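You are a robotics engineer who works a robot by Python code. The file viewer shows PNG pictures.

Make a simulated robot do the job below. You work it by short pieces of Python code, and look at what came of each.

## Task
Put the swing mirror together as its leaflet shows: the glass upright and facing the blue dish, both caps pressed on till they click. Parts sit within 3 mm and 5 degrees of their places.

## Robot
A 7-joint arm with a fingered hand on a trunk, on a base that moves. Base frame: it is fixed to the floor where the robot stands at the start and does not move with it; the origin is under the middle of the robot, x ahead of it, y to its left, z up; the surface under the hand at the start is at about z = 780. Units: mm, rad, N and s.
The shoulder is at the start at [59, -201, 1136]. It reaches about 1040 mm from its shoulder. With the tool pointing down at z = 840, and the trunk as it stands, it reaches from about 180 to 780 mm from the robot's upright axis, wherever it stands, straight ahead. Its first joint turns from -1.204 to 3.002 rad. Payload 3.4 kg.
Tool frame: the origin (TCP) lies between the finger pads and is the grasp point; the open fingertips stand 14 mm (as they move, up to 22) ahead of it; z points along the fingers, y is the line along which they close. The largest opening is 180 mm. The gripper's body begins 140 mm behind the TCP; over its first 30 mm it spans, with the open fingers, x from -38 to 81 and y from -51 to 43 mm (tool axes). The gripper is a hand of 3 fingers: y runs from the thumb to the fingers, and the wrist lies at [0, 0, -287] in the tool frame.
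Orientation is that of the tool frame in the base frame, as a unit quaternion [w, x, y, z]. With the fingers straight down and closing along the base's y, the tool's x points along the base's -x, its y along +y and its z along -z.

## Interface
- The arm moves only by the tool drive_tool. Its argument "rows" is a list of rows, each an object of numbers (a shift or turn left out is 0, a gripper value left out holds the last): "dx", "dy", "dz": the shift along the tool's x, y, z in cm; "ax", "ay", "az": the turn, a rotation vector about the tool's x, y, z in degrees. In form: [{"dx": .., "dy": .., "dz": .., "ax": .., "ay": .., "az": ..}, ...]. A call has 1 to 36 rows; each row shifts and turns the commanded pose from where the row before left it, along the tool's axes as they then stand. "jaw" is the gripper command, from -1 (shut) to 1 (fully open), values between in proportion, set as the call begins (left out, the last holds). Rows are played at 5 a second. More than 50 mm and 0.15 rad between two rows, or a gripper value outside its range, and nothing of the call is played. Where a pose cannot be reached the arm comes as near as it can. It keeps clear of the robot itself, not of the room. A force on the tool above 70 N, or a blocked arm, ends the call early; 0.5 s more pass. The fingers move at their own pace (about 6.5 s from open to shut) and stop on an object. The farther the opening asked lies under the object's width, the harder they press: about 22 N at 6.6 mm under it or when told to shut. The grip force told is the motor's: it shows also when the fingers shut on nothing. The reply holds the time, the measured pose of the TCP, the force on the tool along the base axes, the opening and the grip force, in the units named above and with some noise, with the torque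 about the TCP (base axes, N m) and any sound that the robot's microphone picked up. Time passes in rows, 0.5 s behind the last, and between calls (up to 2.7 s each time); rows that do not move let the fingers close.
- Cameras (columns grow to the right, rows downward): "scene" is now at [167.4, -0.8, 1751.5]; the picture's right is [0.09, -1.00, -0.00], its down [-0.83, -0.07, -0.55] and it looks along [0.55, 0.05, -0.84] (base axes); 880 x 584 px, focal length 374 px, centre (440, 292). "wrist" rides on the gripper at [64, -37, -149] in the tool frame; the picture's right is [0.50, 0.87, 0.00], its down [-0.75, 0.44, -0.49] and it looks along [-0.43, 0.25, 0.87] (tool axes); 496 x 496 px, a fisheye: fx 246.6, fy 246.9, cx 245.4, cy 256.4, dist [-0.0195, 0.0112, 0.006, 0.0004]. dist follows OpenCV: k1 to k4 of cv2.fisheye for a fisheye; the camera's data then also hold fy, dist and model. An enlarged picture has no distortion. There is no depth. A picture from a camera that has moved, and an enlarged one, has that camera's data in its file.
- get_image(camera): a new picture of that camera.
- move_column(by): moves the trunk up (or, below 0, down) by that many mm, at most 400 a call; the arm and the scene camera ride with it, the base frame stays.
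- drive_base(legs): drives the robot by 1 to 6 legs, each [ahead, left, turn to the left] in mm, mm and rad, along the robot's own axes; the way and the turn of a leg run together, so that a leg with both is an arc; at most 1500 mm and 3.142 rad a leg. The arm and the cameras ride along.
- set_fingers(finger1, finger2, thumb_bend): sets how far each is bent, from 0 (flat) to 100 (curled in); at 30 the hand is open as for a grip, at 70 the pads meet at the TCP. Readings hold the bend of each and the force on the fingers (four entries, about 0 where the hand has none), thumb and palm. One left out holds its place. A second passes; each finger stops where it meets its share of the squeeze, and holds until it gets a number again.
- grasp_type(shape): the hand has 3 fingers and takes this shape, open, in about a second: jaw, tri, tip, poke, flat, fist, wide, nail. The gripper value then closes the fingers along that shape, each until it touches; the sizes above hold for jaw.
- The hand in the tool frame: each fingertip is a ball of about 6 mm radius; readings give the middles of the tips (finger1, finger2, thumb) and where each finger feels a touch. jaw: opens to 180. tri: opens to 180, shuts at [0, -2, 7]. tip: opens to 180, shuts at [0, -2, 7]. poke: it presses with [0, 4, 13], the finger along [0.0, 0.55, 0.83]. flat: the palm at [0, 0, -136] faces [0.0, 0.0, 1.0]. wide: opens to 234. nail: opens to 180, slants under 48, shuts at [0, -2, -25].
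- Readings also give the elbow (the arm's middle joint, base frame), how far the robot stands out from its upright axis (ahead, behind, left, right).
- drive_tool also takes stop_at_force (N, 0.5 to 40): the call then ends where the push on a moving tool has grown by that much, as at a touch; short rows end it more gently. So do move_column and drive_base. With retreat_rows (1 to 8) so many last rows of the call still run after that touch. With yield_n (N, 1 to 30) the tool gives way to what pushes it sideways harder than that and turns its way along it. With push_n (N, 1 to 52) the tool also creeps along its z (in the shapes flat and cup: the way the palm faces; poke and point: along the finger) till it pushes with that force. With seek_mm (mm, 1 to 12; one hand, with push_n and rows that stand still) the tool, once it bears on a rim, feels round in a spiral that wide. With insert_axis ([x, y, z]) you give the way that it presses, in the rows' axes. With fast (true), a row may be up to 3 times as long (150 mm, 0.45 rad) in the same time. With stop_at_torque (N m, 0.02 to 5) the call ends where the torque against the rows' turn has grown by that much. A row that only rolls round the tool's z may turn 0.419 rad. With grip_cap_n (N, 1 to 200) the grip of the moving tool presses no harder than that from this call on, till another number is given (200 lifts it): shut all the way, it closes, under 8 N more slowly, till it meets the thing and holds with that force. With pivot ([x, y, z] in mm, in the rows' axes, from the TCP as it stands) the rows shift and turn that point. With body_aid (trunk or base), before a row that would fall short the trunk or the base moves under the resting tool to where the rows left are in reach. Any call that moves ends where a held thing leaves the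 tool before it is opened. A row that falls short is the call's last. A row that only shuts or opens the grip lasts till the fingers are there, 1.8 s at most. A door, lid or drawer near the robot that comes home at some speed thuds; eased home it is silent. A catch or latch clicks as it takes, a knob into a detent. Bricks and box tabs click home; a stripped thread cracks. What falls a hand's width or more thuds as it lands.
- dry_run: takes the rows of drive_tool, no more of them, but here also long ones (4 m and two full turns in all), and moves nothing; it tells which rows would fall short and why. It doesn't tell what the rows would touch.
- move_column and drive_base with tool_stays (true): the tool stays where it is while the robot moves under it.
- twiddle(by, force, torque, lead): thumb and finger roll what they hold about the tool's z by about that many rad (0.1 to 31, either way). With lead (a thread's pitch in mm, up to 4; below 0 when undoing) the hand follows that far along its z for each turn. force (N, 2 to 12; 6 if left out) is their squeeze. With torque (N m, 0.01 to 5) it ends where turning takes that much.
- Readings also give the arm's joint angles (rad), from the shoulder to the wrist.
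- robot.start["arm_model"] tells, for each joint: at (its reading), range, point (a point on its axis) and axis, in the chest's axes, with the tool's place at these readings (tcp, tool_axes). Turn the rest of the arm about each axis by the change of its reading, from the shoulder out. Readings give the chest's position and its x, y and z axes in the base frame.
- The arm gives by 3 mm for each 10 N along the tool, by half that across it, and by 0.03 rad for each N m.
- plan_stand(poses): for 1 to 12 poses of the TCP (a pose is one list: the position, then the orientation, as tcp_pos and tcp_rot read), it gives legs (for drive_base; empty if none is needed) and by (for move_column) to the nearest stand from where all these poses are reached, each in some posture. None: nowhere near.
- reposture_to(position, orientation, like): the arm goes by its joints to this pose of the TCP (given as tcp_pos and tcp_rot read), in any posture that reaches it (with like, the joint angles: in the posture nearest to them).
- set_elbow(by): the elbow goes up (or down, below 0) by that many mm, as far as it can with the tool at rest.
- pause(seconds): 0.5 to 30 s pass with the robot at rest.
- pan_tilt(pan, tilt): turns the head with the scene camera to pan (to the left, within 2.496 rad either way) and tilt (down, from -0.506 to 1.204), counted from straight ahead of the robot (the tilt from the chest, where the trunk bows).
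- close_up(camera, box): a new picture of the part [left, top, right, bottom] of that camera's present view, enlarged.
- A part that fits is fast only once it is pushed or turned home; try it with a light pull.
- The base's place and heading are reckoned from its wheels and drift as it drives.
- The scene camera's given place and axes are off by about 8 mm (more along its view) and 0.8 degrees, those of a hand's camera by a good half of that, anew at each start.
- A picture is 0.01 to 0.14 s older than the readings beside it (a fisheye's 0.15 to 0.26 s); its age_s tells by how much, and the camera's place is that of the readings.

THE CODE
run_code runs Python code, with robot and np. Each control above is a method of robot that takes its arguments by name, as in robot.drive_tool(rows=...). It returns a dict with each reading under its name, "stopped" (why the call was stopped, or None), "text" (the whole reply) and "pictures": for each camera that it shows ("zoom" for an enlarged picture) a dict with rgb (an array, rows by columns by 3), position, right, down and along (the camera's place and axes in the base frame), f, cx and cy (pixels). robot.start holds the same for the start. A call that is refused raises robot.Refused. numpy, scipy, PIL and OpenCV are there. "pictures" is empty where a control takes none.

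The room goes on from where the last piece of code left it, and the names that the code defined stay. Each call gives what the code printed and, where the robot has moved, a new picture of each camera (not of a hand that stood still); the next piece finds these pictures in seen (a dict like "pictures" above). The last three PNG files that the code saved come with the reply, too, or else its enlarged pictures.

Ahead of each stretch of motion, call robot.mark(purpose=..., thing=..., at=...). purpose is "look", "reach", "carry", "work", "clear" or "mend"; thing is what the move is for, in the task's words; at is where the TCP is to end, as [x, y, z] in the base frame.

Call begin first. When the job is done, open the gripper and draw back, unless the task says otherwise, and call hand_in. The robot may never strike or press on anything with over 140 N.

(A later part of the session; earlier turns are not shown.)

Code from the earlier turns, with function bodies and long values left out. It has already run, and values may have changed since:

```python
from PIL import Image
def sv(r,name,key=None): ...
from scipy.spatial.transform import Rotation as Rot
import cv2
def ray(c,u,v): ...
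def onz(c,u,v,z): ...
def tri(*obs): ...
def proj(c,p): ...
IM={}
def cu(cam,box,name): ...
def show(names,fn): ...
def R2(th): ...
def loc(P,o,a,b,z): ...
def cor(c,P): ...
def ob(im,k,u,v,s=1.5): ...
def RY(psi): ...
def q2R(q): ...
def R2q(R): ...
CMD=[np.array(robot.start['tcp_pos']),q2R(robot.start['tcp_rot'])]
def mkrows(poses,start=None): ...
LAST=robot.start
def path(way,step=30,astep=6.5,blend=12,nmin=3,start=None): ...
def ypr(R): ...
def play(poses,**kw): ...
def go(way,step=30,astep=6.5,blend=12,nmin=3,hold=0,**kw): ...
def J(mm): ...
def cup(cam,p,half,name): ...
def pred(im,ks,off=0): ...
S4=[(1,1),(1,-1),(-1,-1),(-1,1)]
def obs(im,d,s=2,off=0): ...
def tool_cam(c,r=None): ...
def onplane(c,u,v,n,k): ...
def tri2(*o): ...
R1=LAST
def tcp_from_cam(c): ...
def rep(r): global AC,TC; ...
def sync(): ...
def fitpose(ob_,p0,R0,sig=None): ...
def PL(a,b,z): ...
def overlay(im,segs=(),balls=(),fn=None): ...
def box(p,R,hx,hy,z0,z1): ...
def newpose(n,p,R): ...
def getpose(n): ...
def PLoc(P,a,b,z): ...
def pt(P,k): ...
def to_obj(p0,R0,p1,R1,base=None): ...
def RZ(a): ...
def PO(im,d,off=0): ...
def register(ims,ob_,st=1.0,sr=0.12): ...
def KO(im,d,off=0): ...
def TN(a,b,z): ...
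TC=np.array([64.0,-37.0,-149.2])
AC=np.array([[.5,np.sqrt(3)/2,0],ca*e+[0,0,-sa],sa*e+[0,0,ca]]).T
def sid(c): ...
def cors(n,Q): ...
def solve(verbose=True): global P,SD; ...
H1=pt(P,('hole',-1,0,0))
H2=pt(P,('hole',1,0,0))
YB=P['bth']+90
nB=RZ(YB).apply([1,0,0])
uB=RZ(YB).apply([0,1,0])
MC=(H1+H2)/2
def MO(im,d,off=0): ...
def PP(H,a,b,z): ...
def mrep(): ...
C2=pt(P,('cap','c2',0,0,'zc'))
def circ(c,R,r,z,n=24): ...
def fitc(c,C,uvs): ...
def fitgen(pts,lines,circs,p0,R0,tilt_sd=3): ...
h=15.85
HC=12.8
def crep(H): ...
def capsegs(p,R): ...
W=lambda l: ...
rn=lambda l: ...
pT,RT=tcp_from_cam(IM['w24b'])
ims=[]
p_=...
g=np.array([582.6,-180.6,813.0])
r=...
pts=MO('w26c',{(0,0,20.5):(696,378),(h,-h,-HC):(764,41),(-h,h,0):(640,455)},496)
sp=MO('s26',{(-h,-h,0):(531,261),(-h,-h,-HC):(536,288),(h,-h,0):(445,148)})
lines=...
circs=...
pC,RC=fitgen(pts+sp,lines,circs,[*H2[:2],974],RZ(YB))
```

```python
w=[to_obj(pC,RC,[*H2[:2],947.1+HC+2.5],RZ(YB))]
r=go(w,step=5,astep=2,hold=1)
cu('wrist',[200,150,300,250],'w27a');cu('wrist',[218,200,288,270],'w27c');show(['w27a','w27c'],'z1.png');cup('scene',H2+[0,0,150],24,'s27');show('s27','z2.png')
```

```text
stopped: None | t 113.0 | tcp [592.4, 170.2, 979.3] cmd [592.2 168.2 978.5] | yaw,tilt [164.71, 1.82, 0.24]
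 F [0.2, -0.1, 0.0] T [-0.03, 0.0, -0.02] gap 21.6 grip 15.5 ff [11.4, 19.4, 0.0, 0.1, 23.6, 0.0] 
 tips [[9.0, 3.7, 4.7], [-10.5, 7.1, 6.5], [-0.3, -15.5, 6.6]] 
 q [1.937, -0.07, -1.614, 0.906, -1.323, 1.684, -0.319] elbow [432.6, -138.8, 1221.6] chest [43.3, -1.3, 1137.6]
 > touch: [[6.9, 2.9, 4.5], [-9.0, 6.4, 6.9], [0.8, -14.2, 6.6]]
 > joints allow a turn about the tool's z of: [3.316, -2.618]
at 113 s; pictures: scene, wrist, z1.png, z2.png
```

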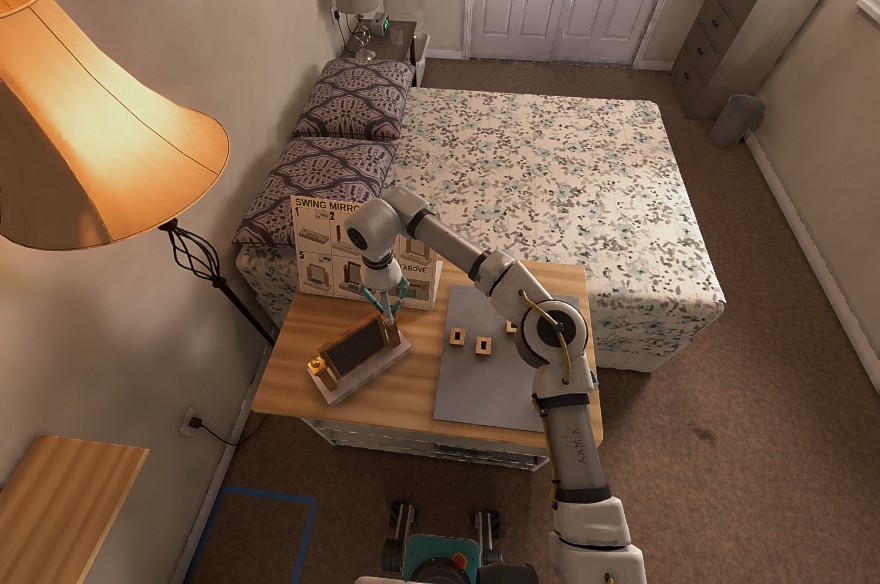

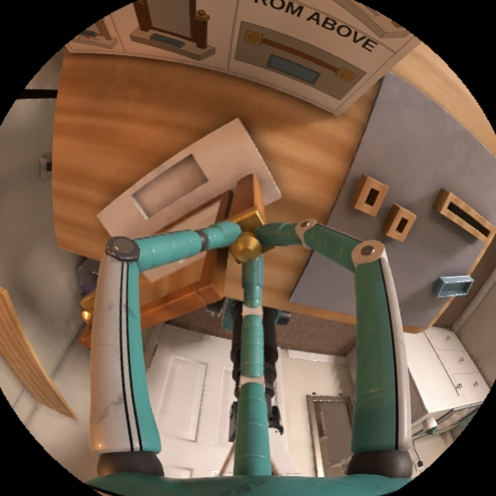

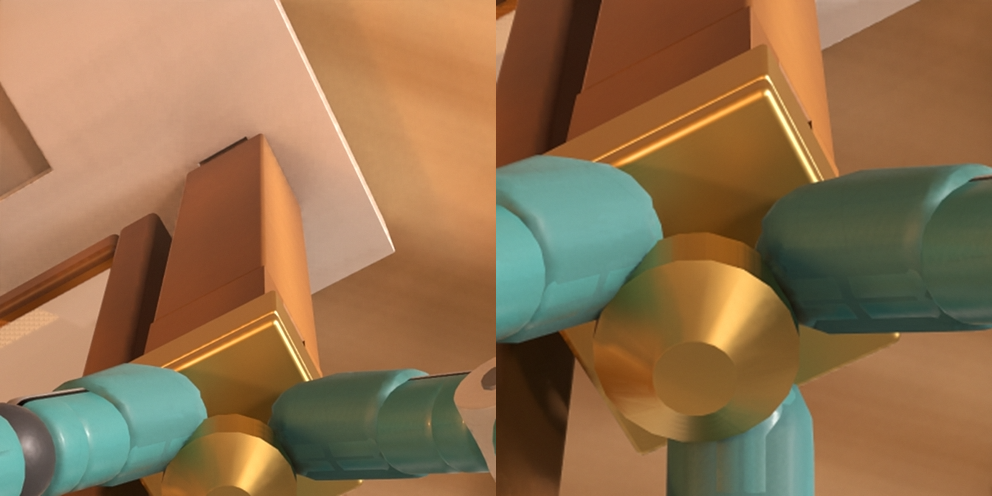

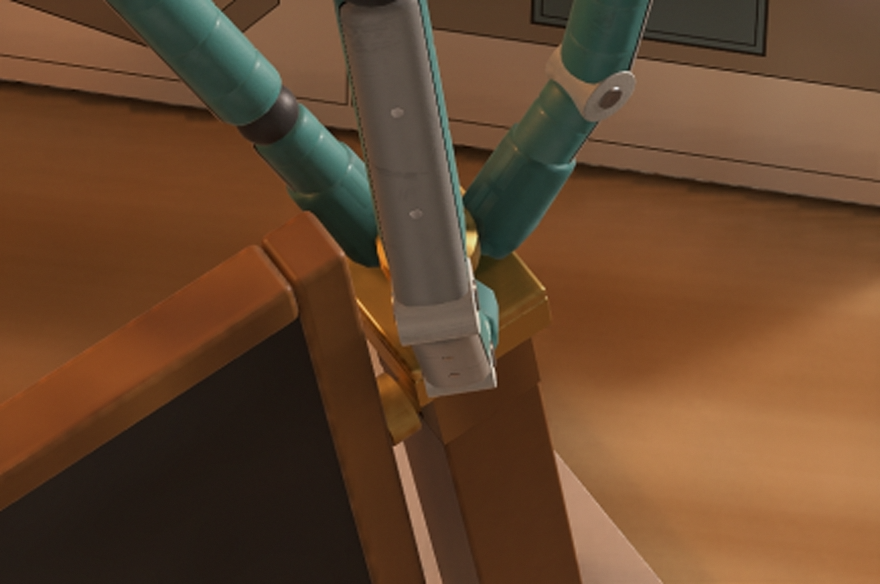

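```python
register(['w27a','w27c'],KO('w27a',{('base',1,-1,'zb'):(394,253),('pock',1,-1,'zb'):(53,169),('hole',1,1,1):(246,136),('hole',1,-1,1):(198,163)})+[('w27c',PP(H2,1,1,'zs'),(576-496,95)),('w27c',PP(H2,1,-1,'zs'),(749-496,5))],st=2)
register(['s27'],[('s27',PP(H2,-1,1,'zs'),(443,444)),('s27',PP(H2,-1,-1,'zs'),(540,381))])
rn=lambda l:[(x[0].replace('26','27'),)+x[1:] for x in l]
pC,RC=fitgen(rn(pts)+MO('s27',{(-h,-h,0):(548,293),(-h,-h,-HC):(551,323),(-h,h,-HC):(421,407)}),rn(lines),rn(circs),[*H2[:2],963],RZ(YB));crep(H2)
e=pC+RC.apply([0,0,-HC])-H2;e[2]=0
if np.linalg.norm(e)<1.2:
    a=CMD[0]-e
    robot.mark(purpose='work',thing='cap',at=(a-[0,0,12]).tolist())
    r=go([(a-[0,0,1],CMD[1]),(a-[0,0,20],CMD[1])],step=2.2,blend=0,stop_at_force=20)
    cu('wrist',[200,150,300,250],'w28a');cu('wrist',[218,200,288,270],'w28c');show(['w28a','w28c'],'z1.png');cup('scene',H2+[0,0,150],24,'s28');show('s28','z2.png')
```

```text
reg [2.03, 0.79, 0.63, 0.11, 0.01, 0.03] res [0.7, -0.7, -1.8, 0.8, 0.1, -0.1, -1.1, 0.4, 0.7, -0.1, 0.1, -0.1]
reg [0.03, -0.01, -0.01, -0.0, -0.01, 0.01] res [0.8, 0.3, -0.8, -0.3]
res [-0.6, 2.0, -0.2, 0.4, 1.3, -0.4, -3.1, -1.0, 0.3, -0.1, 0.0, 1.5, 0.5, -0.8, 0.2, 2.0, 1.7, -1.9, -0.8, -0.6, -1.4, 2.8, -1.7, 1.5, -0.0, 0.1]
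pose [592.1 173.8 962.9] zyx [43.05, 0.19, -0.03] sd [0.11, 0.07, 0.22] [0.27, 0.28, 0.27]
cap bottom - post top [-0.3  0.5  3.1] axis [ 0.2 -0.1]
stopped: None | t 115.7 | tcp [594.7, 169.0, 965.6] cmd [592.8 168.  958.5] | yaw,tilt [164.71, 1.69, 0.34]
 F [0.3, -0.3, 13.3] T [-0.01, 0.01, 0.01] gap 22.6 grip 22.0 ff [19.9, 28.5, 0.0, 0.0, 31.5, 0.1] 
 tips [[9.0, 3.7, 4.7], [-11.2, 7.6, 5.0], [1.1, -15.4, 5.6]] 
 q [1.918, -0.066, -1.621, 0.915, -1.333, 1.662, -0.318] elbow [430.9, -145.1, 1217.4] chest [41.9, -3.1, 1139.1]
 > touch: [[6.5, 1.9, 5.7], [-9.3, 6.3, 8.0], [1.0, -13.5, 7.3]]
 > joints allow a turn about the tool's z of: [3.316, -2.618]
 > heard: snap
at 116 s; pictures: scene, wrist, z1.png, z2.png
```

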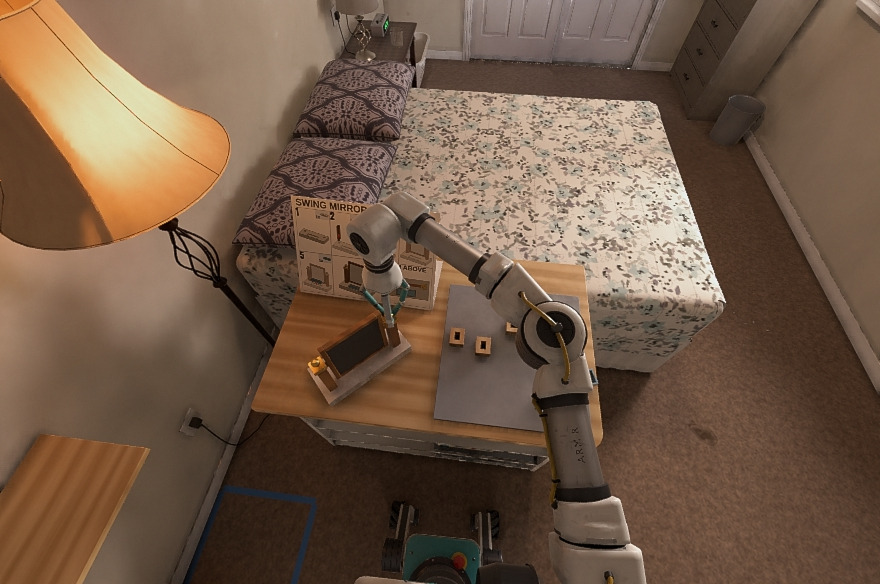

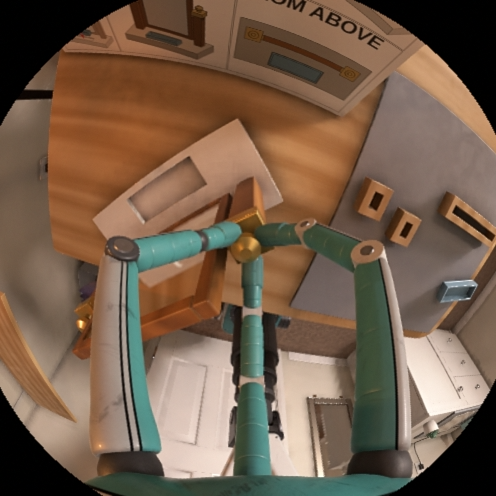

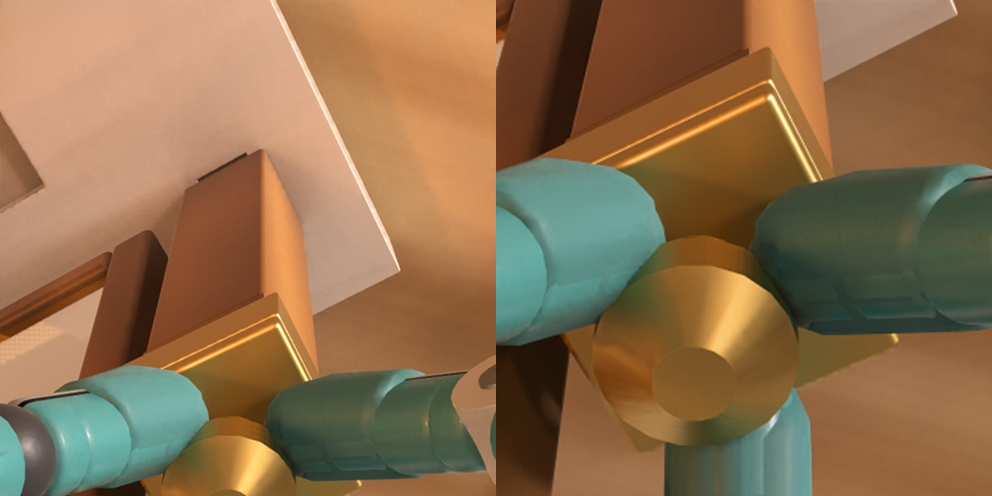

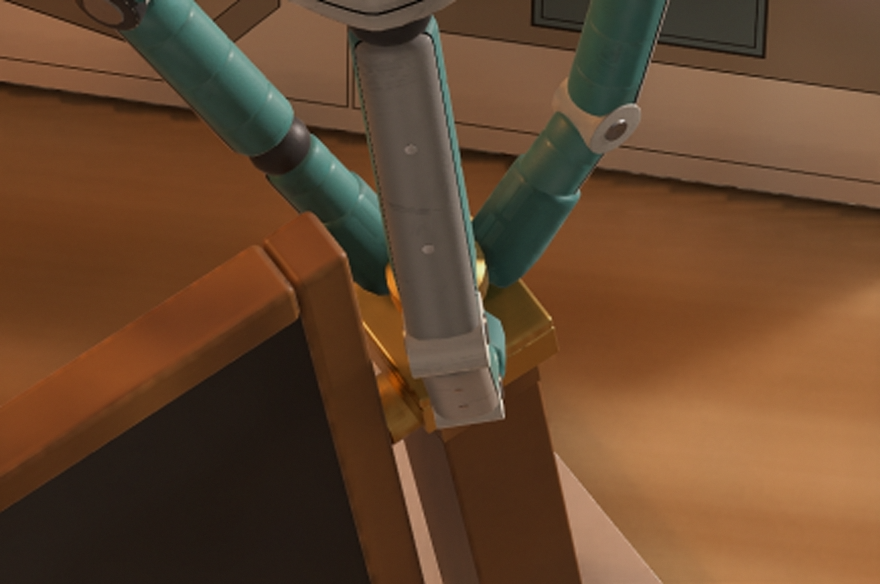

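```python
a=CMD[0].copy()
robot.mark(purpose='work',thing='cap',at=[a[0],a[1],969.5])
r=go([([a[0],a[1],969.5],CMD[1])],step=4,hold=3)
cu('wrist',[200,150,300,250],'w29a');show('w29a','z1.png')
c0=dict(robot.start['pictures']['wrist'],cam='wrist',position=TC,right=AC[:,0],down=AC[:,1],along=AC[:,2]);c0=cor(c0,P)
lat=np.array([.5,-.866,0]);rad=np.array([.866,.5,0])
for nm,pip,dip in(('r96',(424,241),(395,190)),('r33.6',(397,244),(337,213)),('r28',(390,246),(330,216)),('r13',(372,250),(310,224))):
    A=onplane(c0,*pip,lat,8.3);B=onplane(c0,*dip,lat,7);print(nm,'PIP',round(A@rad,1),round(A[2],1),'DIP',round(B@rad,1),round(B[2],1),'len',round(np.linalg.norm(A-B),1))
for o in ([('w1',397,244),('s1p',310,316)],[('w1q',909-496,108),('s1p',311,366)]):
    q,e=tri2(*o);p1,Rr=tcp_from_cam(IM['w1p']);q=Rr.inv().apply(q-p1);print('tri',q@rad,q@lat,q[2],e)
print(R1['bend'],R1['finger_gap'])
D=pt(P,('dish',0,0,'zd'));PK=pt(P,('pock',0,0,'zpk'));print(D,PK)
psd=P['dth']+180;Rd=RY(psd)*Rot.from_euler('x',-3.5,degrees=True)
gd=D-RY(psd).apply([0,1.5,0]);gd[2]=806.4;print(gd)
print(robot.dry_run(rows=mkrows([([a[0],a[1],1042],RY(163)),(gd+[0,0,40],Rd),(gd,Rd),(gd+[0,0,70],Rd),([660,100,900],RY(130)),([600,310,870],RY(133.3)*Rot.from_euler('x',-6,degrees=True)),([560,281,820],RY(133.3)*Rot.from_euler('x',-6,degrees=True)),([580,300,1050],RY(133.3)*Rot.from_euler('x',-6,degrees=True))]))['text'])
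```

```text
stopped: None | t 117.5 | tcp [593.7, 170.2, 970.3] cmd [592.8 168.  969.5] | yaw,tilt [164.71, 1.95, 0.15]
 F [-0.5, 0.4, -3.2] T [0.03, 0.0, 0.02] gap 22.6 grip 21.6 ff [17.5, 23.9, 0.1, 0.0, 29.4, 0.0] 
 tips [[9.0, 3.7, 4.7], [-11.0, 5.4, 6.5], [1.1, -15.4, 5.6]] 
 q [1.925, -0.066, -1.62, 0.916, -1.33, 1.672, -0.316] elbow [428.7, -142.7, 1220.4] chest [44.8, -2.4, 1139.0]
 > mean force: [-0.23, 0.31, -3.05]
 > touch: [[5.9, 2.4, 4.6], [-9.2, 4.9, 6.2], [1.1, -13.7, 6.0]]
 > joints allow a turn about the tool's z of: [3.316, -2.618]
r96 PIP 74.4 -80.0 DIP 90.7 -31.8 len 50.9
r33.6 PIP 65.5 -74.0 DIP 56.1 -25.2 len 49.7
r28 PIP 62.8 -73.0 DIP 51.9 -24.7 len 49.6
r13 PIP 56.1 -70.0 DIP 40.1 -22.4 len 50.3
tri 65.6692050981298 7.989417230756738 -73.63329563575407 [0.0, 0.0]
tri 56.55845853381247 6.923373014569069 -23.398096572739004 [0.2, 0.2]
[58.0, 58.0, 58.0] 55.0
[ 528.2 -318.8  805.5] [562.  282.2 798.9]
[ 529.6 -318.4  806.4]
would fall short: row 6, 7, 8 (row 6: joint 2 at its end (1 is at the shoulder); short by 78.0 mm and 0.035 rad; no clear posture reaches the last pose from here; it does with the base 71.0 mm ahead and 71.0 to the left; it does with the tool turned by [0.367, -0.384, 0.0] rad about the base axes; with body_aid the robot looks for a place from which the rows are in reach)
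fingertips at the last pose, as now bent (base frame): [[584.0, 292.0, 1046.0], [569.0, 305.0, 1045.0], [592.0, 311.0, 1043.0]]
at 118 s; pictures: scene, wrist, z1.png
```

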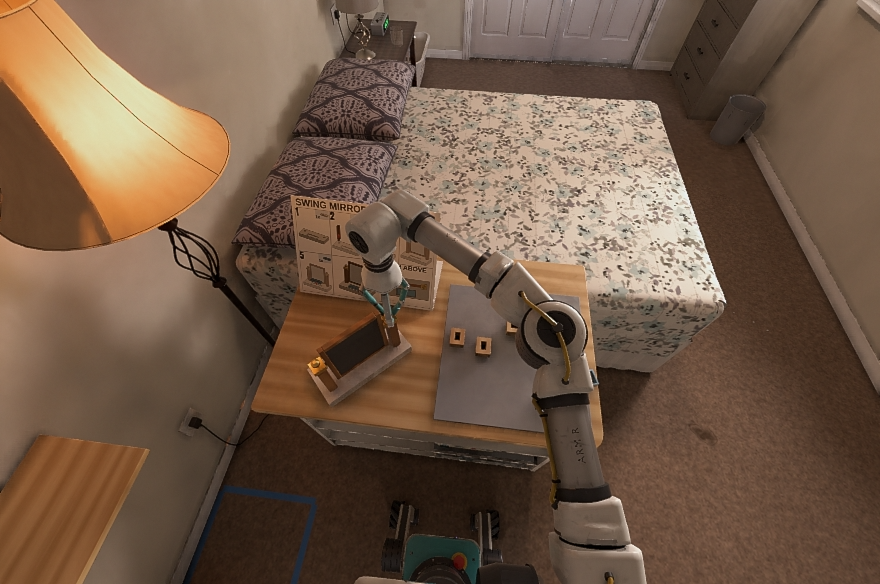

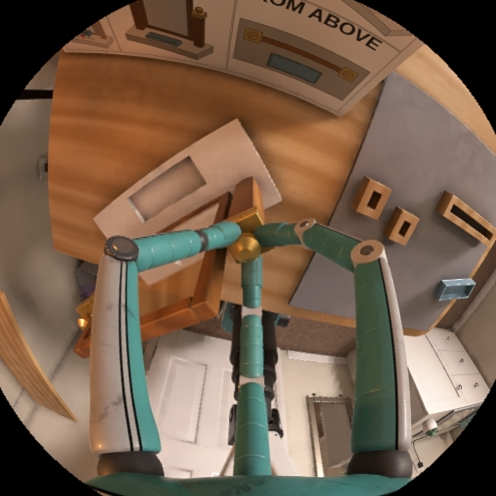

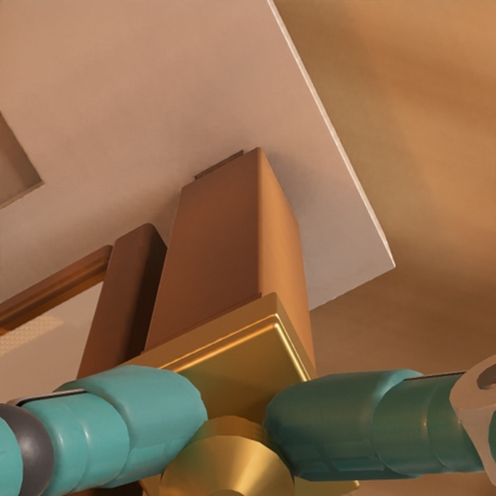

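```python
r=go([([a[0],a[1],964.8],CMD[1])],step=4)
robot.mark(purpose='clear',thing='cap',at=[a[0],a[1],1040])
r=play([(np.array([a[0],a[1],z]),CMD[1]) for z in(965.5,966,966.5,966.5,967)],jaw=J(46))
assert r['finger_gap']>38
robot.mark(purpose='reach',thing='blue dish',at=gd.tolist())
r=go([([a[0]+3,a[1]-3,1040],RY(163)),([585,70,1035],RY(152)),(gd+[2,14,90],Rd),(gd+[0,0,32],Rd)],step=28,blend=8,hold=1,jaw=J(120))
cu('wrist',[160,140,340,320],'w30a');show('w30a','z1.png')
cup('scene',MC+[0,0,110],50,'s30');show('s30','z2.png')
pred('w30a',[('dish',a_,b,'zd') for a_,b in S4]);print(r['bend'])
```

```text
stopped: None | t 118.5 | tcp [593.4, 169.5, 965.1] cmd [592.8 168.  964.8] | yaw,tilt [164.71, 1.95, 0.15]
 F [-0.1, 0.1, -1.9] T [-0.05, 0.01, 0.03] gap 22.7 grip 22.2 ff [17.8, 24.8, 0.0, 0.0, 29.5, 0.0] 
 tips [[9.0, 3.7, 4.7], [-10.5, 5.5, 4.8], [1.1, -15.4, 5.6]] 
 q [1.92, -0.066, -1.621, 0.916, -1.333, 1.667, -0.316] elbow [432.1, -140.9, 1218.5] chest [44.7, -2.5, 1139.0]
 > touch: [[6.5, 1.9, 4.6], [-8.0, 5.5, 7.1], [1.3, -13.6, 5.9]]
 > joints allow a turn about the tool's z of: [3.316, -2.618]
stopped: None | t 120.4 | tcp [593.3, 169.9, 967.1] cmd [592.8 168.  967. ] | yaw,tilt [164.71, 1.95, 0.15]
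 F [-0.2, -0.2, -0.4] T [0.01, 0.01, 0.03] gap 46.9 grip 0.1 ff [0.1, 0.1, 0.0, 0.0, 0.0, 0.0] 
 tips [[25.1, 15.1, 7.4], [-24.7, 15.7, 7.2], [0.0, -29.2, 7.0]] 
 q [1.922, -0.068, -1.62, 0.913, -1.333, 1.669, -0.318] elbow [427.7, -142.6, 1217.8] chest [44.3, -2.6, 1139.0]
 > joints allow a turn about the tool's z of: [3.316, -2.618]
stopped: None | t 126.1 | tcp [530.0, -317.7, 840.0] cmd [ 529.6 -318.4  838.4] | yaw,tilt [104.66, 3.29, -1.08]
 F [-0.1, 0.8, -0.5] T [-0.02, -0.01, 0.03] gap 119.5 grip 0.1 ff [0.0, 0.0, 0.0, 0.0, 0.1, 0.0] 
 tips [[56.9, 33.5, 7.2], [-57.0, 32.7, 6.1], [-0.2, -65.8, 6.5]] 
 q [1.878, 1.087, -1.819, 1.676, -1.489, 1.529, 0.318] elbow [262.0, -525.7, 1166.8] chest [43.7, -6.0, 1137.7]
 > joints allow a turn about the tool's z of: [2.618, -3.316]
w30a {('dish', 1, 1, 'zd'): (285, 57), ('dish', 1, -1, 'zd'): (404, 133), ('dish', -1, -1, 'zd'): (222, 394), ('dish', -1, 1, 'zd'): (120, 349)}
[43.0, 44.0, 43.0]
at 126 s; pictures: scene, wrist, z1.png, z2.png
```

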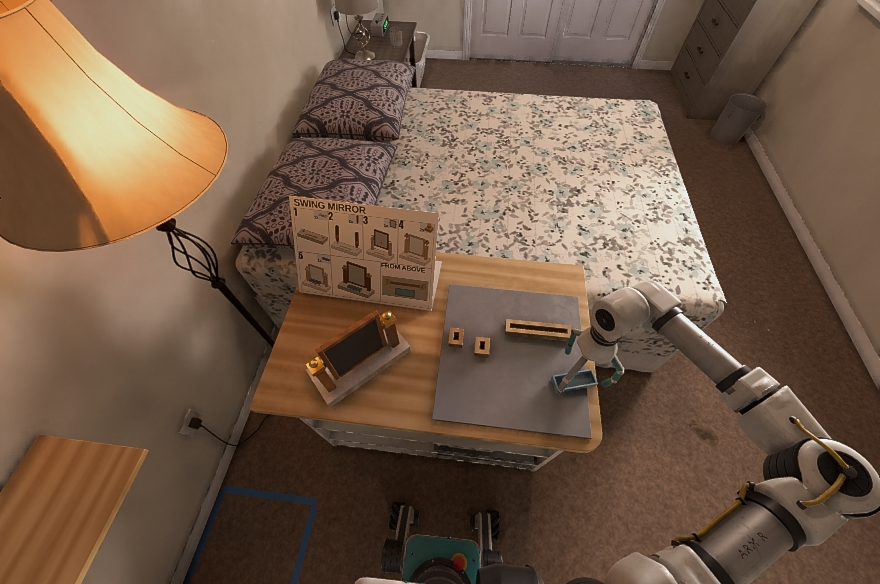

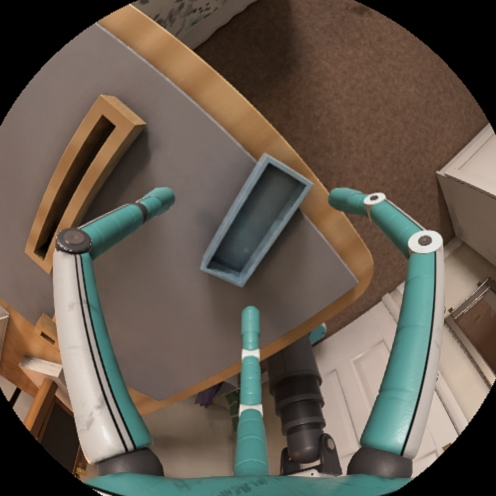

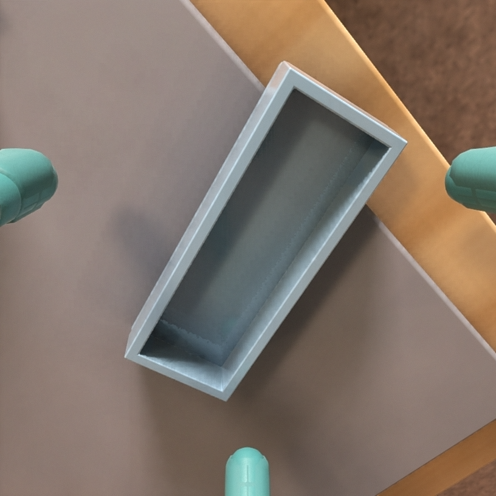

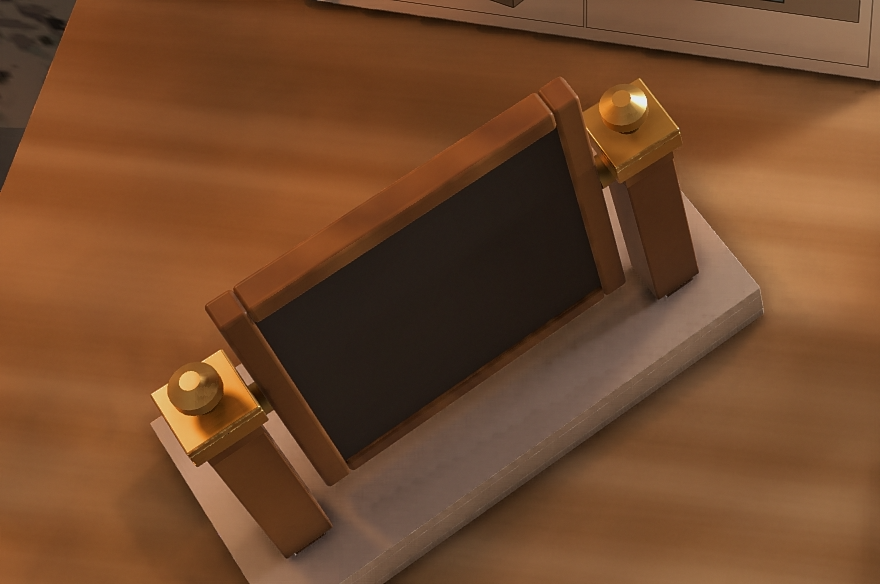

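```python
register(['w30a'],KO('w30a',{('dish',1,1,'zd'):(289,66),('dish',1,-1,'zd'):(408,142),('dish',-1,-1,'zd'):(226,402),('dish',-1,1,'zd'):(124,357)}),st=3)
pT,RT=tcp_from_cam(IM['w30a']);print(pT,CMD[0],pT-CMD[0])
Rk=RY(YB+90)*Rot.from_euler('x',-6,degrees=True)
print(robot.plan_stand(poses=[[564,284,820]+R2q(Rk),[580,300,1050]+R2q(Rk),[580,300,900]+R2q(Rk)])['text'])
# lamp and leaflet, for clearance
for n_,uv in(('leaflet top right',((438,211),)),): pass
sc=cor(dict(seen['scene'],cam='scene'),P)
print('side table corner',onz(sc,148,449,750),'wheels',onz(sc,402,503,40),onz(sc,490,512,40),'dresser foot',onz(sc,335,445,0))
```

```text
reg [2.25, -0.73, -1.79, -0.01, -0.02, -0.03] res [0.6, 0.3, 0.0, -0.1, -0.2, -0.7, -0.6, 0.1]
[ 531.5 -317.7  839.1] [ 529.6 -318.4  838.4] [1.8 0.7 0.7]
legs: [[150.0, 150.0, 0.0]]
by: 0.0
side table corner [273.7 764.4 750. ] wheels [249.2 174.9  40. ] [ 248.6 -177.5   40. ] dresser foot [448.6 508.4   0. ]
at 126 s; pictures: scene, wrist
```

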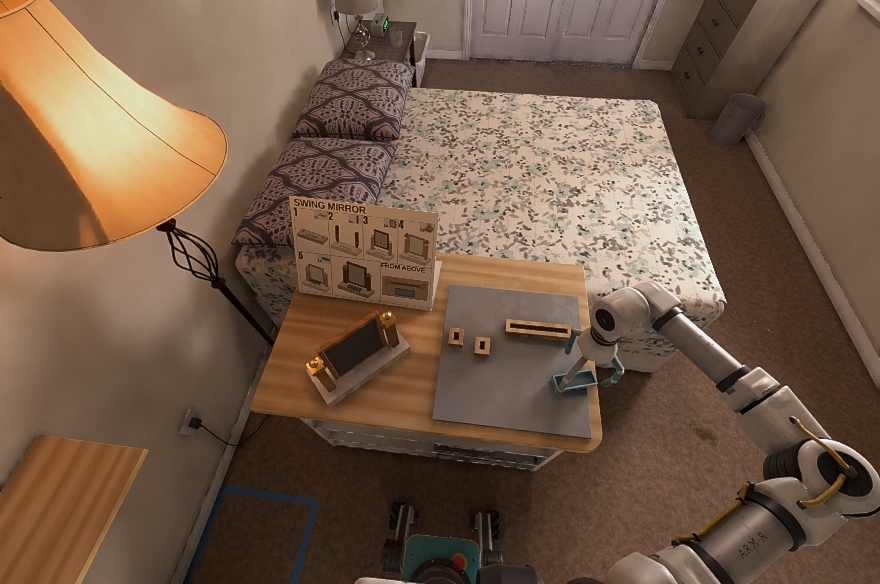

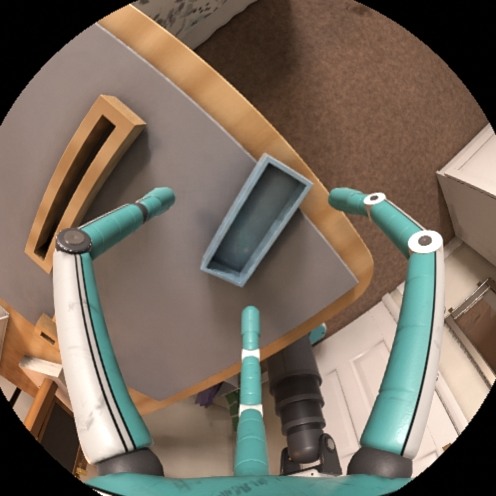

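```python
g=gd-np.array([1.8,.7,1.0])
robot.mark(purpose='reach',thing='blue dish',at=g.tolist())
r=go([(g+[0,0,20],Rd),(g,Rd)],step=9,blend=3)
r=robot.set_fingers(finger1=49.6,finger2=49.6,thumb_bend=62.7);rep(r);print(r['bend'])
cu('wrist',[160,140,340,320],'w31a');show('w31a','z1.png');cup('scene',D,26,'s31');show('s31','z2.png')
```

```text
stopped: None | t 127.7 | tcp [527.0, -318.4, 808.0] cmd [ 527.8 -319.1  805.4] | yaw,tilt [104.66, 3.29, -1.08]
 F [-0.3, -0.1, 0.1] T [0.03, -0.06, -0.04] gap 119.5 grip 0.0 ff [0.0, 0.0, 0.1, 0.0, 0.0, 0.1] 
 tips [[56.9, 33.5, 7.2], [-57.0, 32.7, 6.1], [-0.2, -65.8, 6.5]] 
 q [1.822, 1.089, -1.831, 1.677, -1.522, 1.47, 0.321] elbow [263.2, -529.0, 1150.6] chest [43.6, -5.9, 1137.7]
 > joints allow a turn about the tool's z of: [2.618, -3.316]
stopped: None | t 129.1 | tcp [527.1, -318.4, 807.9] cmd [ 527.8 -319.1  805.4] | yaw,tilt [104.66, 3.29, -1.08]
 F [0.5, 0.3, -0.8] T [-0.01, -0.02, 0.01] gap 55.0 grip 1.7 ff [1.0, 0.9, 0.0, 0.0, 2.0, 0.1] 
 tips [[46.7, 27.9, 6.6], [-46.5, 28.6, 7.0], [-0.6, -25.3, 6.7]] 
 q [1.822, 1.089, -1.831, 1.677, -1.522, 1.47, 0.321] elbow [263.2, -529.0, 1150.6] chest [43.7, -5.9, 1137.7]
 > mean force: [-0.12, -0.02, -0.02]
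 > touch: [[47.4, 21.7, 7.1], [-47.6, 22.8, 7.7], [-0.7, -19.9, 8.2]]
[49.0, 49.0, 62.0]
at 129 s; pictures: scene, wrist, z1.png, z2.png
```

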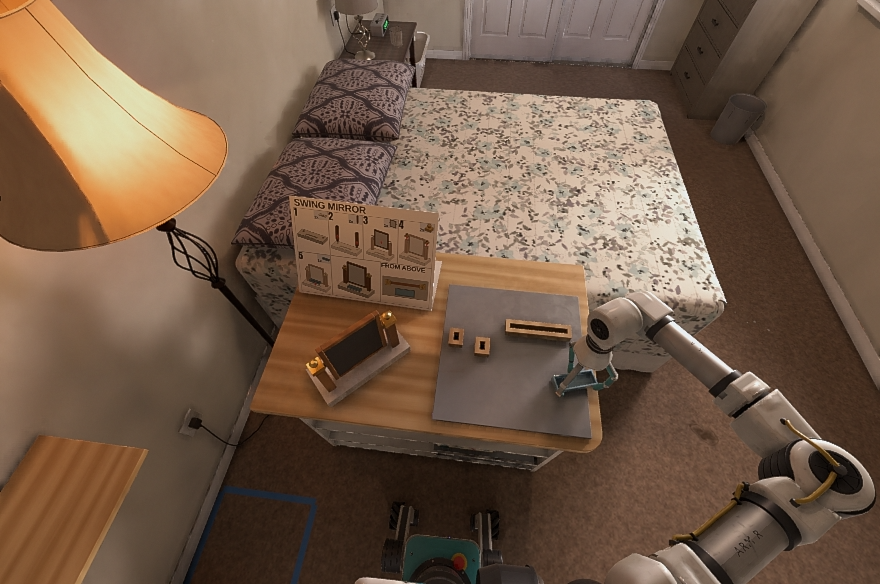

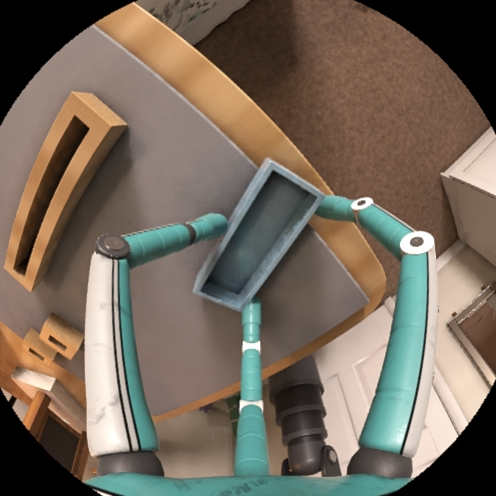

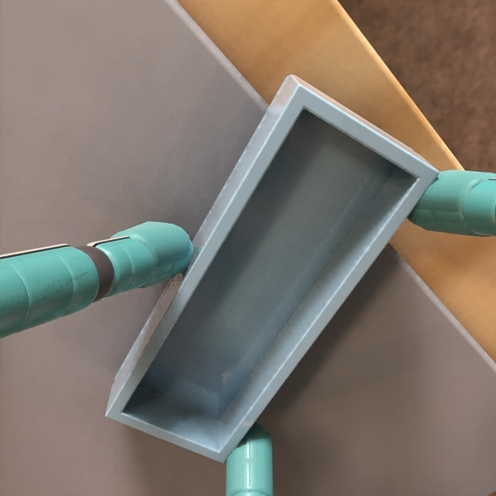

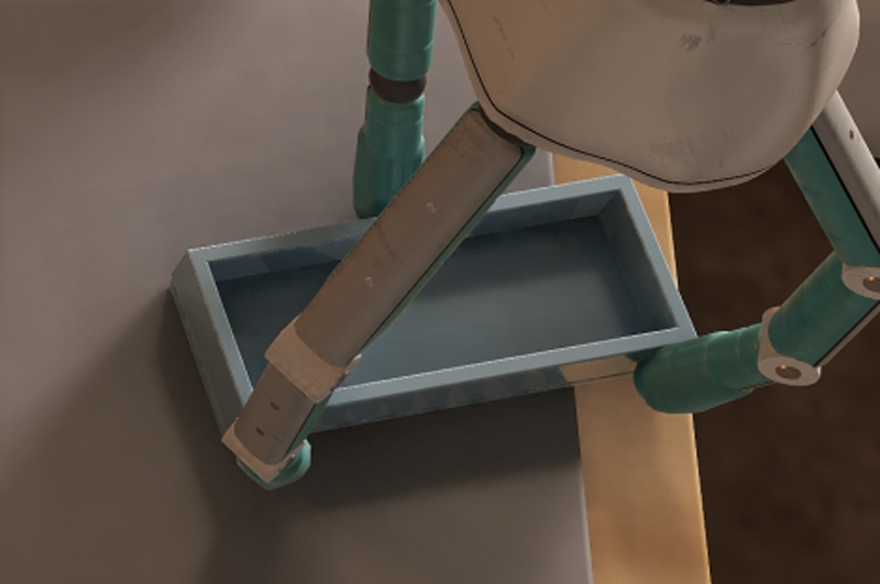

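```python
DL,DW=P['dL']/2,P['dW']/2
def dishfit(im,c,p0,R0,off=0): return fitpose(MO(im,{(DL,DW,0):c[0],(DL,-DW,0):c[1],(-DL,-DW,0):c[2],(-DL,DW,0):c[3]},off),p0,R0)
pD,RD=dishfit('w31a',[(299,83),(439,172),(224,463),(105,415)],D,RZ(P['dth']))
pT,RT=tcp_from_cam(IM['w31a']);print([RD.inv().apply(pT+RT.apply(t)-pD) for t in LAST['fingertips']])
r=robot.set_fingers(finger1=50.6,finger2=50.6,thumb_bend=65);rep(r);print(r['bend'])
```

```text
res [-0.0, 0.1, 0.1, -0.2, -0.4, 0.0, 0.2, 0.0]
pose [ 526.9 -318.8  806.4] zyx [-75.38, 0.5, 0.26] axis [0.0087, -0.0045, 1.0]
[array([ 47. , -26.3,  -3.4]), array([-46.2, -27. ,  -4.7]), array([-0.2, 26.8, -6.6])]
stopped: None | t 130.6 | tcp [526.9, -318.5, 807.7] cmd [ 527.8 -319.1  805.4] | yaw,tilt [104.66, 3.06, -0.97]
 F [0.0, -0.3, -0.1] T [0.0, -0.02, 0.0] gap 52.8 grip 9.2 ff [4.6, 4.8, 0.0, 0.1, 9.3, 0.1] 
 tips [[46.2, 28.6, 5.7], [-45.5, 29.9, 5.9], [-0.1, -20.3, 8.1]] 
 q [1.822, 1.091, -1.831, 1.679, -1.522, 1.47, 0.321] elbow [263.2, -529.0, 1150.6] chest [43.6, -5.9, 1137.6]
 > mean force: [0.37, 0.05, 1.2]
 > touch: [[45.8, 25.1, 6.0], [-46.0, 26.4, 6.3], [0.0, -16.7, 8.2]]
[49.0, 49.0, 64.0]
at 131 s; pictures: scene, wrist
```

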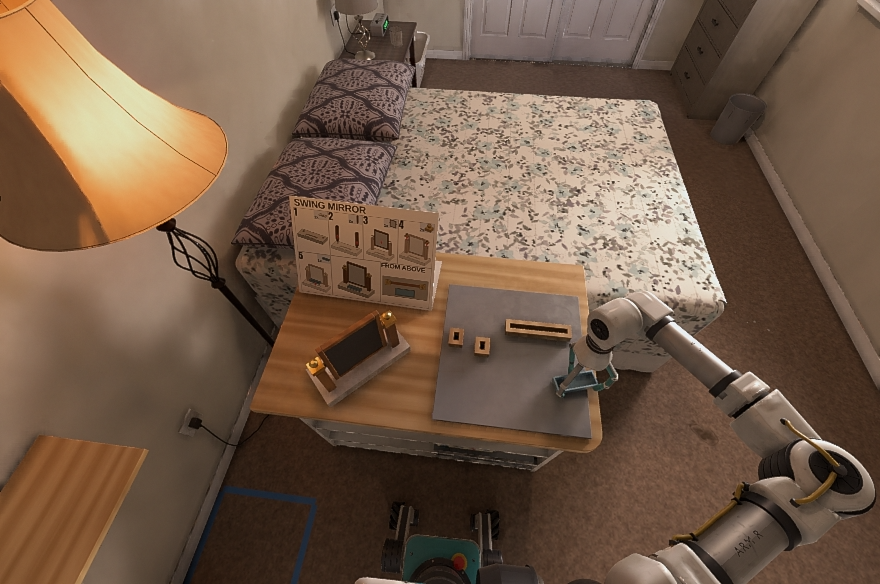

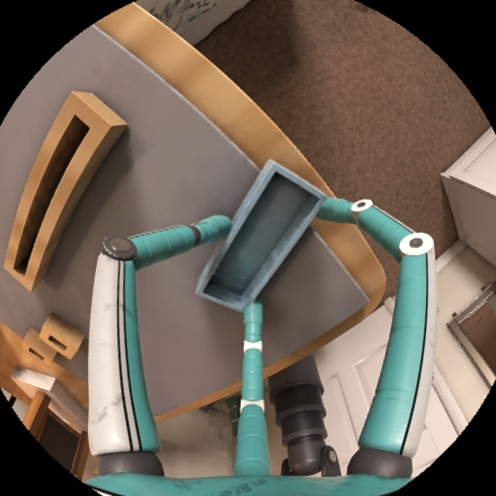

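```python
robot.mark(purpose='carry',thing='blue dish',at=[565,285,823])
Rm_=RY(116)*Rot.from_euler('x',-4,degrees=True)
r=go([(g+[0,0,45],Rd),([548,-230,960],Rm_)],step=18,blend=8,hold=2)
cu('wrist',[160,140,340,320],'w32a');show('w32a','z1.png');print(r['bend'],r['stands out'])
```

```text
stopped: None | t 133.8 | tcp [548.4, -228.9, 960.6] cmd [ 548. -230.  960.] | yaw,tilt [115.98, 3.51, -1.73]
 F [-0.3, 0.0, -0.8] T [-0.02, -0.03, -0.02] gap 52.2 grip 14.9 ff [7.3, 7.8, 0.1, 0.0, 15.0, 0.0] 
 tips [[44.6, 27.4, 7.4], [-46.3, 27.0, 6.8], [-0.1, -20.3, 8.1]] 
 q [2.009, 0.871, -1.709, 1.604, -1.36, 1.728, 0.278] elbow [320.0, -476.8, 1214.0] chest [44.1, -6.5, 1136.8]
 > mean force: [0.11, 0.54, -1.07]
 > touch: [[44.5, 23.1, 7.2], [-46.6, 24.2, 6.7], [-0.3, -17.4, 7.4]]
 > joints allow a turn about the tool's z of: [2.793, -3.142]
[49.0, 49.0, 64.0] [658.0, 256.0, 238.0, 557.0]
at 134 s; pictures: scene, wrist, z1.png
```

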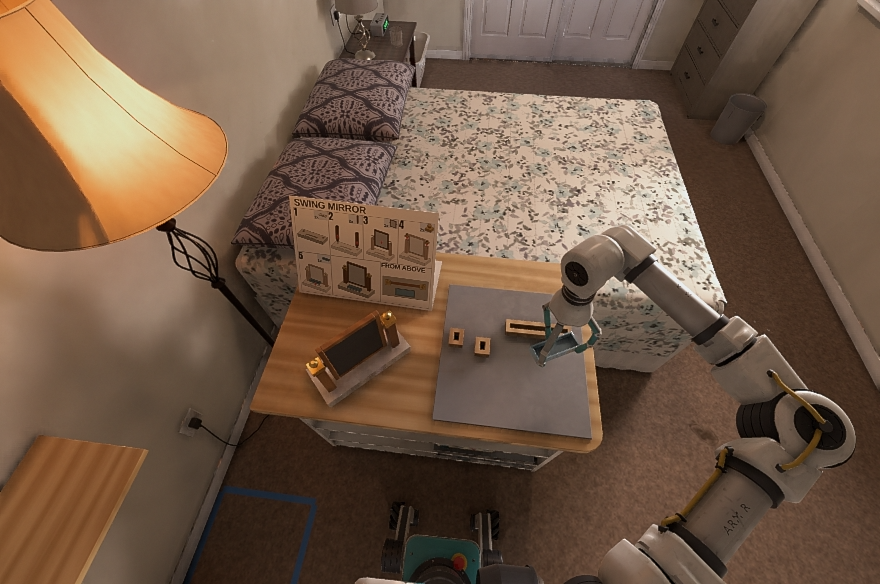

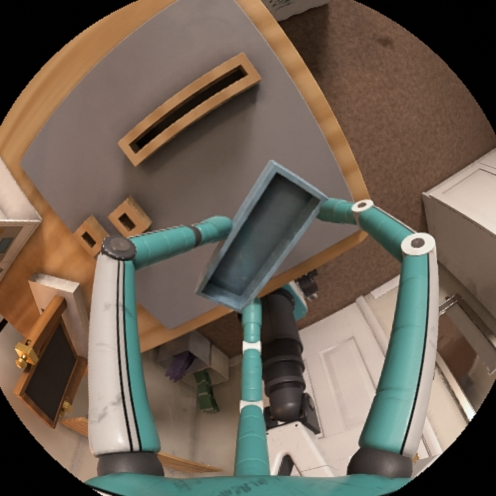

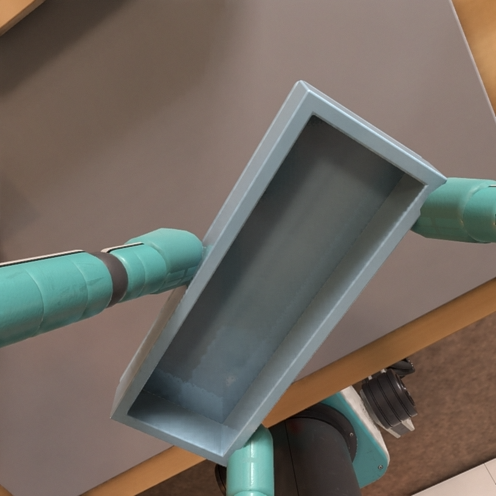

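```python
pD,RD=dishfit('w32a',[(307,88),(447,179),(226,466),(110,417)],[548,-230,957],RZ(-64))
pT,RT=tcp_from_cam(IM['w32a']);DT=(RT.inv().apply(pD-pT),RT.inv()*RD);print(DT[0],[RD.inv().apply(pT+RT.apply(t)-pD) for t in LAST['fingertips']])
b0=np.array(LAST['robot x, y, heading'])
r=robot.drive_base(legs=[[30,200,0]])
b1=np.array(r['robot x, y, heading']);M=Rot.from_euler('z',b1[2]-b0[2]);CMD[:]=[M.apply(CMD[0]-[*b0[:2],0])+[*b1[:2],0],M*CMD[1]];print(b1);rep(r)
cup('scene',MC+[0,0,90],54,'s33');show('s33','z1.png');pred('s33',[('base',a_,b,'zb') for a_,b in S4])
```

```text
res [0.1, 0.5, 0.0, -0.4, 0.7, 0.2, -0.8, -0.4]
pose [ 543.9 -229.6  961.9] zyx [-64.53, 1.64, -0.77] axis [0.0286, 0.0133, 0.9995]
[-0.4  3.5  0.7] [array([ 45.2, -23.8,  -5.9]), array([-45.7, -24. ,  -5.3]), array([ 0.1, 23.5, -8.3])]
[ 26.  197.6   0. ]
stopped: None | t 136.0 | tcp [578.0, -25.7, 962.7] cmd [575.7 -26.4 960. ] | yaw,tilt [116.14, 3.57, -1.83]
 F [-0.4, -0.1, -0.5] T [-0.03, 0.02, 0.02] gap 52.2 grip 15.3 ff [7.3, 7.7, 0.0, 0.0, 14.9, 0.0] 
 tips [[44.6, 27.4, 7.4], [-46.3, 27.0, 6.8], [-0.1, -20.3, 8.1]] 
 q [2.009, 0.871, -1.709, 1.604, -1.36, 1.728, 0.278] elbow [348.8, -272.1, 1211.2] chest [74.3, 196.3, 1138.2]
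 > touch: [[44.5, 24.5, 7.5], [-46.2, 24.0, 6.9], [0.7, -17.9, 7.9]]
s33 {('base', 1, 1, 'zb'): (540, 92), ('base', 1, -1, 'zb'): (692, 260), ('base', -1, -1, 'zb'): (267, 591), ('base', -1, 1, 'zb'): (125, 390)}
at 136 s; pictures: scene, wrist, z1.png
```

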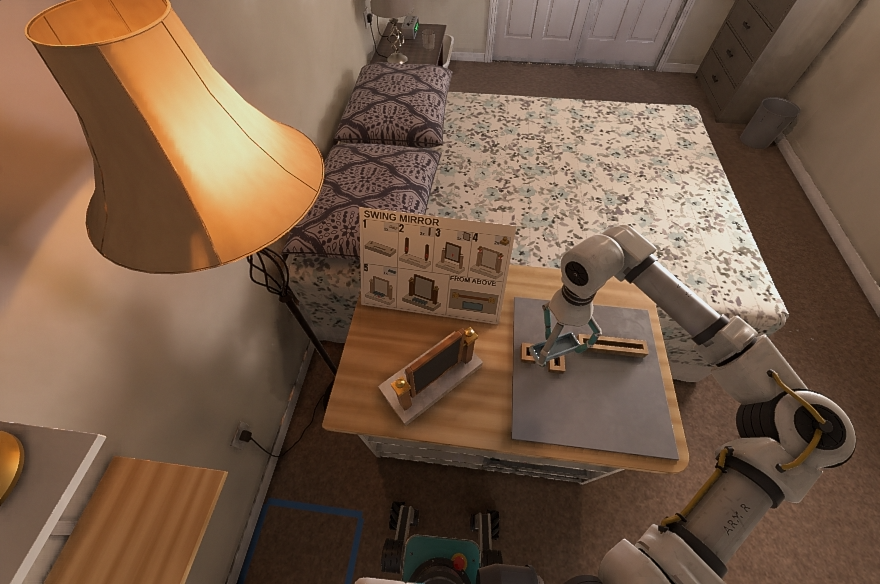

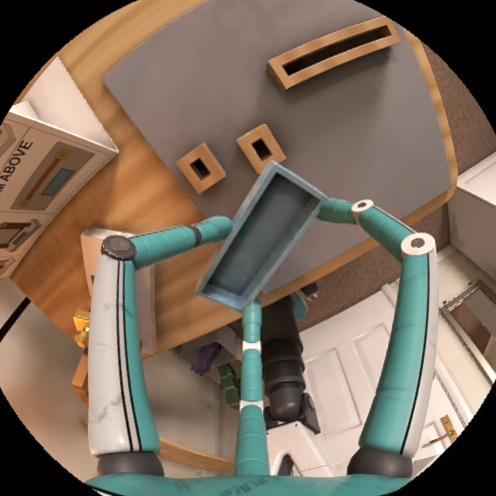

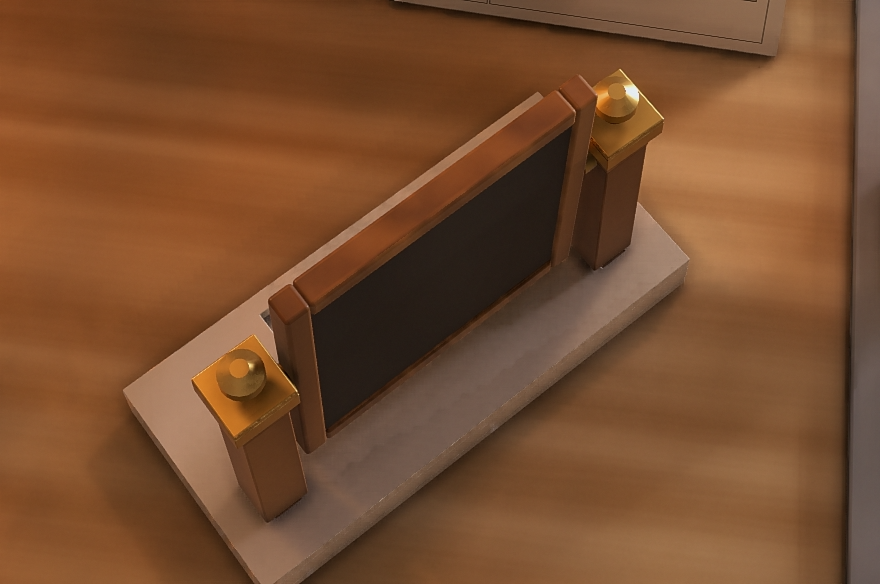

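```python
IM['sA']=dict(robot.start['pictures']['scene'],cam='scene');IM['sB']=dict(seen['scene'],cam='scene')
lamp=[]
for nm,a_,b in(('shade right',(228,150),(324,170)),('shade near',(62,248),(172,273)),('leaflet TL',(290,196),(359,208)),('leaflet TR',(439,212),(517,225)),('leaflet BR',(432,310),(499,324)),('pole',(218,282),(284,295))):
    q,e=tri2(('sA',*a_),('sB',*b));print(nm,q,e)
    if nm.startswith('shade'): lamp.append(q)
def dish_tool(n_off,z,tilt):
    Rw=Rot.from_rotvec(np.radians(tilt)*uB)*RZ(YB-90);Rt_=Rw*DT[1].inv();p=np.array([*(PK+nB*n_off)[:2],z]);return (p-Rt_.apply(DT[0]),Rt_)
f=dish_tool(12,850,1.5);print(f[0],ypr(f[1]),np.degrees(f[1].apply([0,0,-1])@nB),np.degrees(f[1].apply([0,0,-1])@uB))
w=[([590,70,1052],RY(123)*Rot.from_euler('x',-4.5,degrees=True)),dish_tool(26,1056,1.5),dish_tool(20,960,1.5),f]
t=robot.dry_run(rows=mkrows(w+[dish_tool(0,820,1.5)]))['text'];print(t)
for p_,_ in path(w,step=24,blend=8): print(p_,end=' ')
```

```text
shade right [ 751.2  476.9 1294.2] [4.9, 4.9]
shade near [ 487.7  645.9 1297.2] [1.8, 1.8]
leaflet TL [ 914.1  495.3 1029.7] [0.8, 0.8]
leaflet TR [ 868.7   69.9 1047.1] [0.0, 0.0]
leaflet BR [725.7  81.6 775. ] [0.3, 0.3]
pole [703.5 690.7 887.3] [0.6, 0.6]
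[573.6 292.6 850.4] [133.7   2.6  -2.4] 3.5439648763538103 0.008311068239571362
every row is in reach
fingertips at the last pose, as now bent (base frame): [[579.0, 233.0, 817.0], [517.0, 300.0, 817.0], [583.0, 299.0, 813.0]]
[576.3 -22.1 964.1] [578.2  -9.2 976.4] [580.8   8.  992.8] [ 583.3   25.1 1009.2] [ 585.9   42.3 1025.5] [ 588.4   59.5 1041.9] [ 589.7   79.3 1051.8] [ 589.1  103.  1052.6] [ 588.5  126.9 1053.1] [ 587.8  150.8 1053.5] [ 587.2  174.6 1054. ] [ 586.5  198.5 1054.5] [ 585.9  222.3 1054.9] [ 585.3  246.2 1055.4] [ 584.6  270.  1055.8] [ 584.   293.2 1055.7] [ 583.1  301.4 1040.8] [ 582.   300.5 1017.1] [580.9 299.5 993.3] [579.8 298.4 969.5] [578.6 297.3 945.6] [577.3 296.1 921.8] [576.1 294.9 898. ] [574.8 293.8 874.2] [573.9 292.9 856.4] [573.6 292.6 850.4]
at 136 s; pictures: scene, wrist
```

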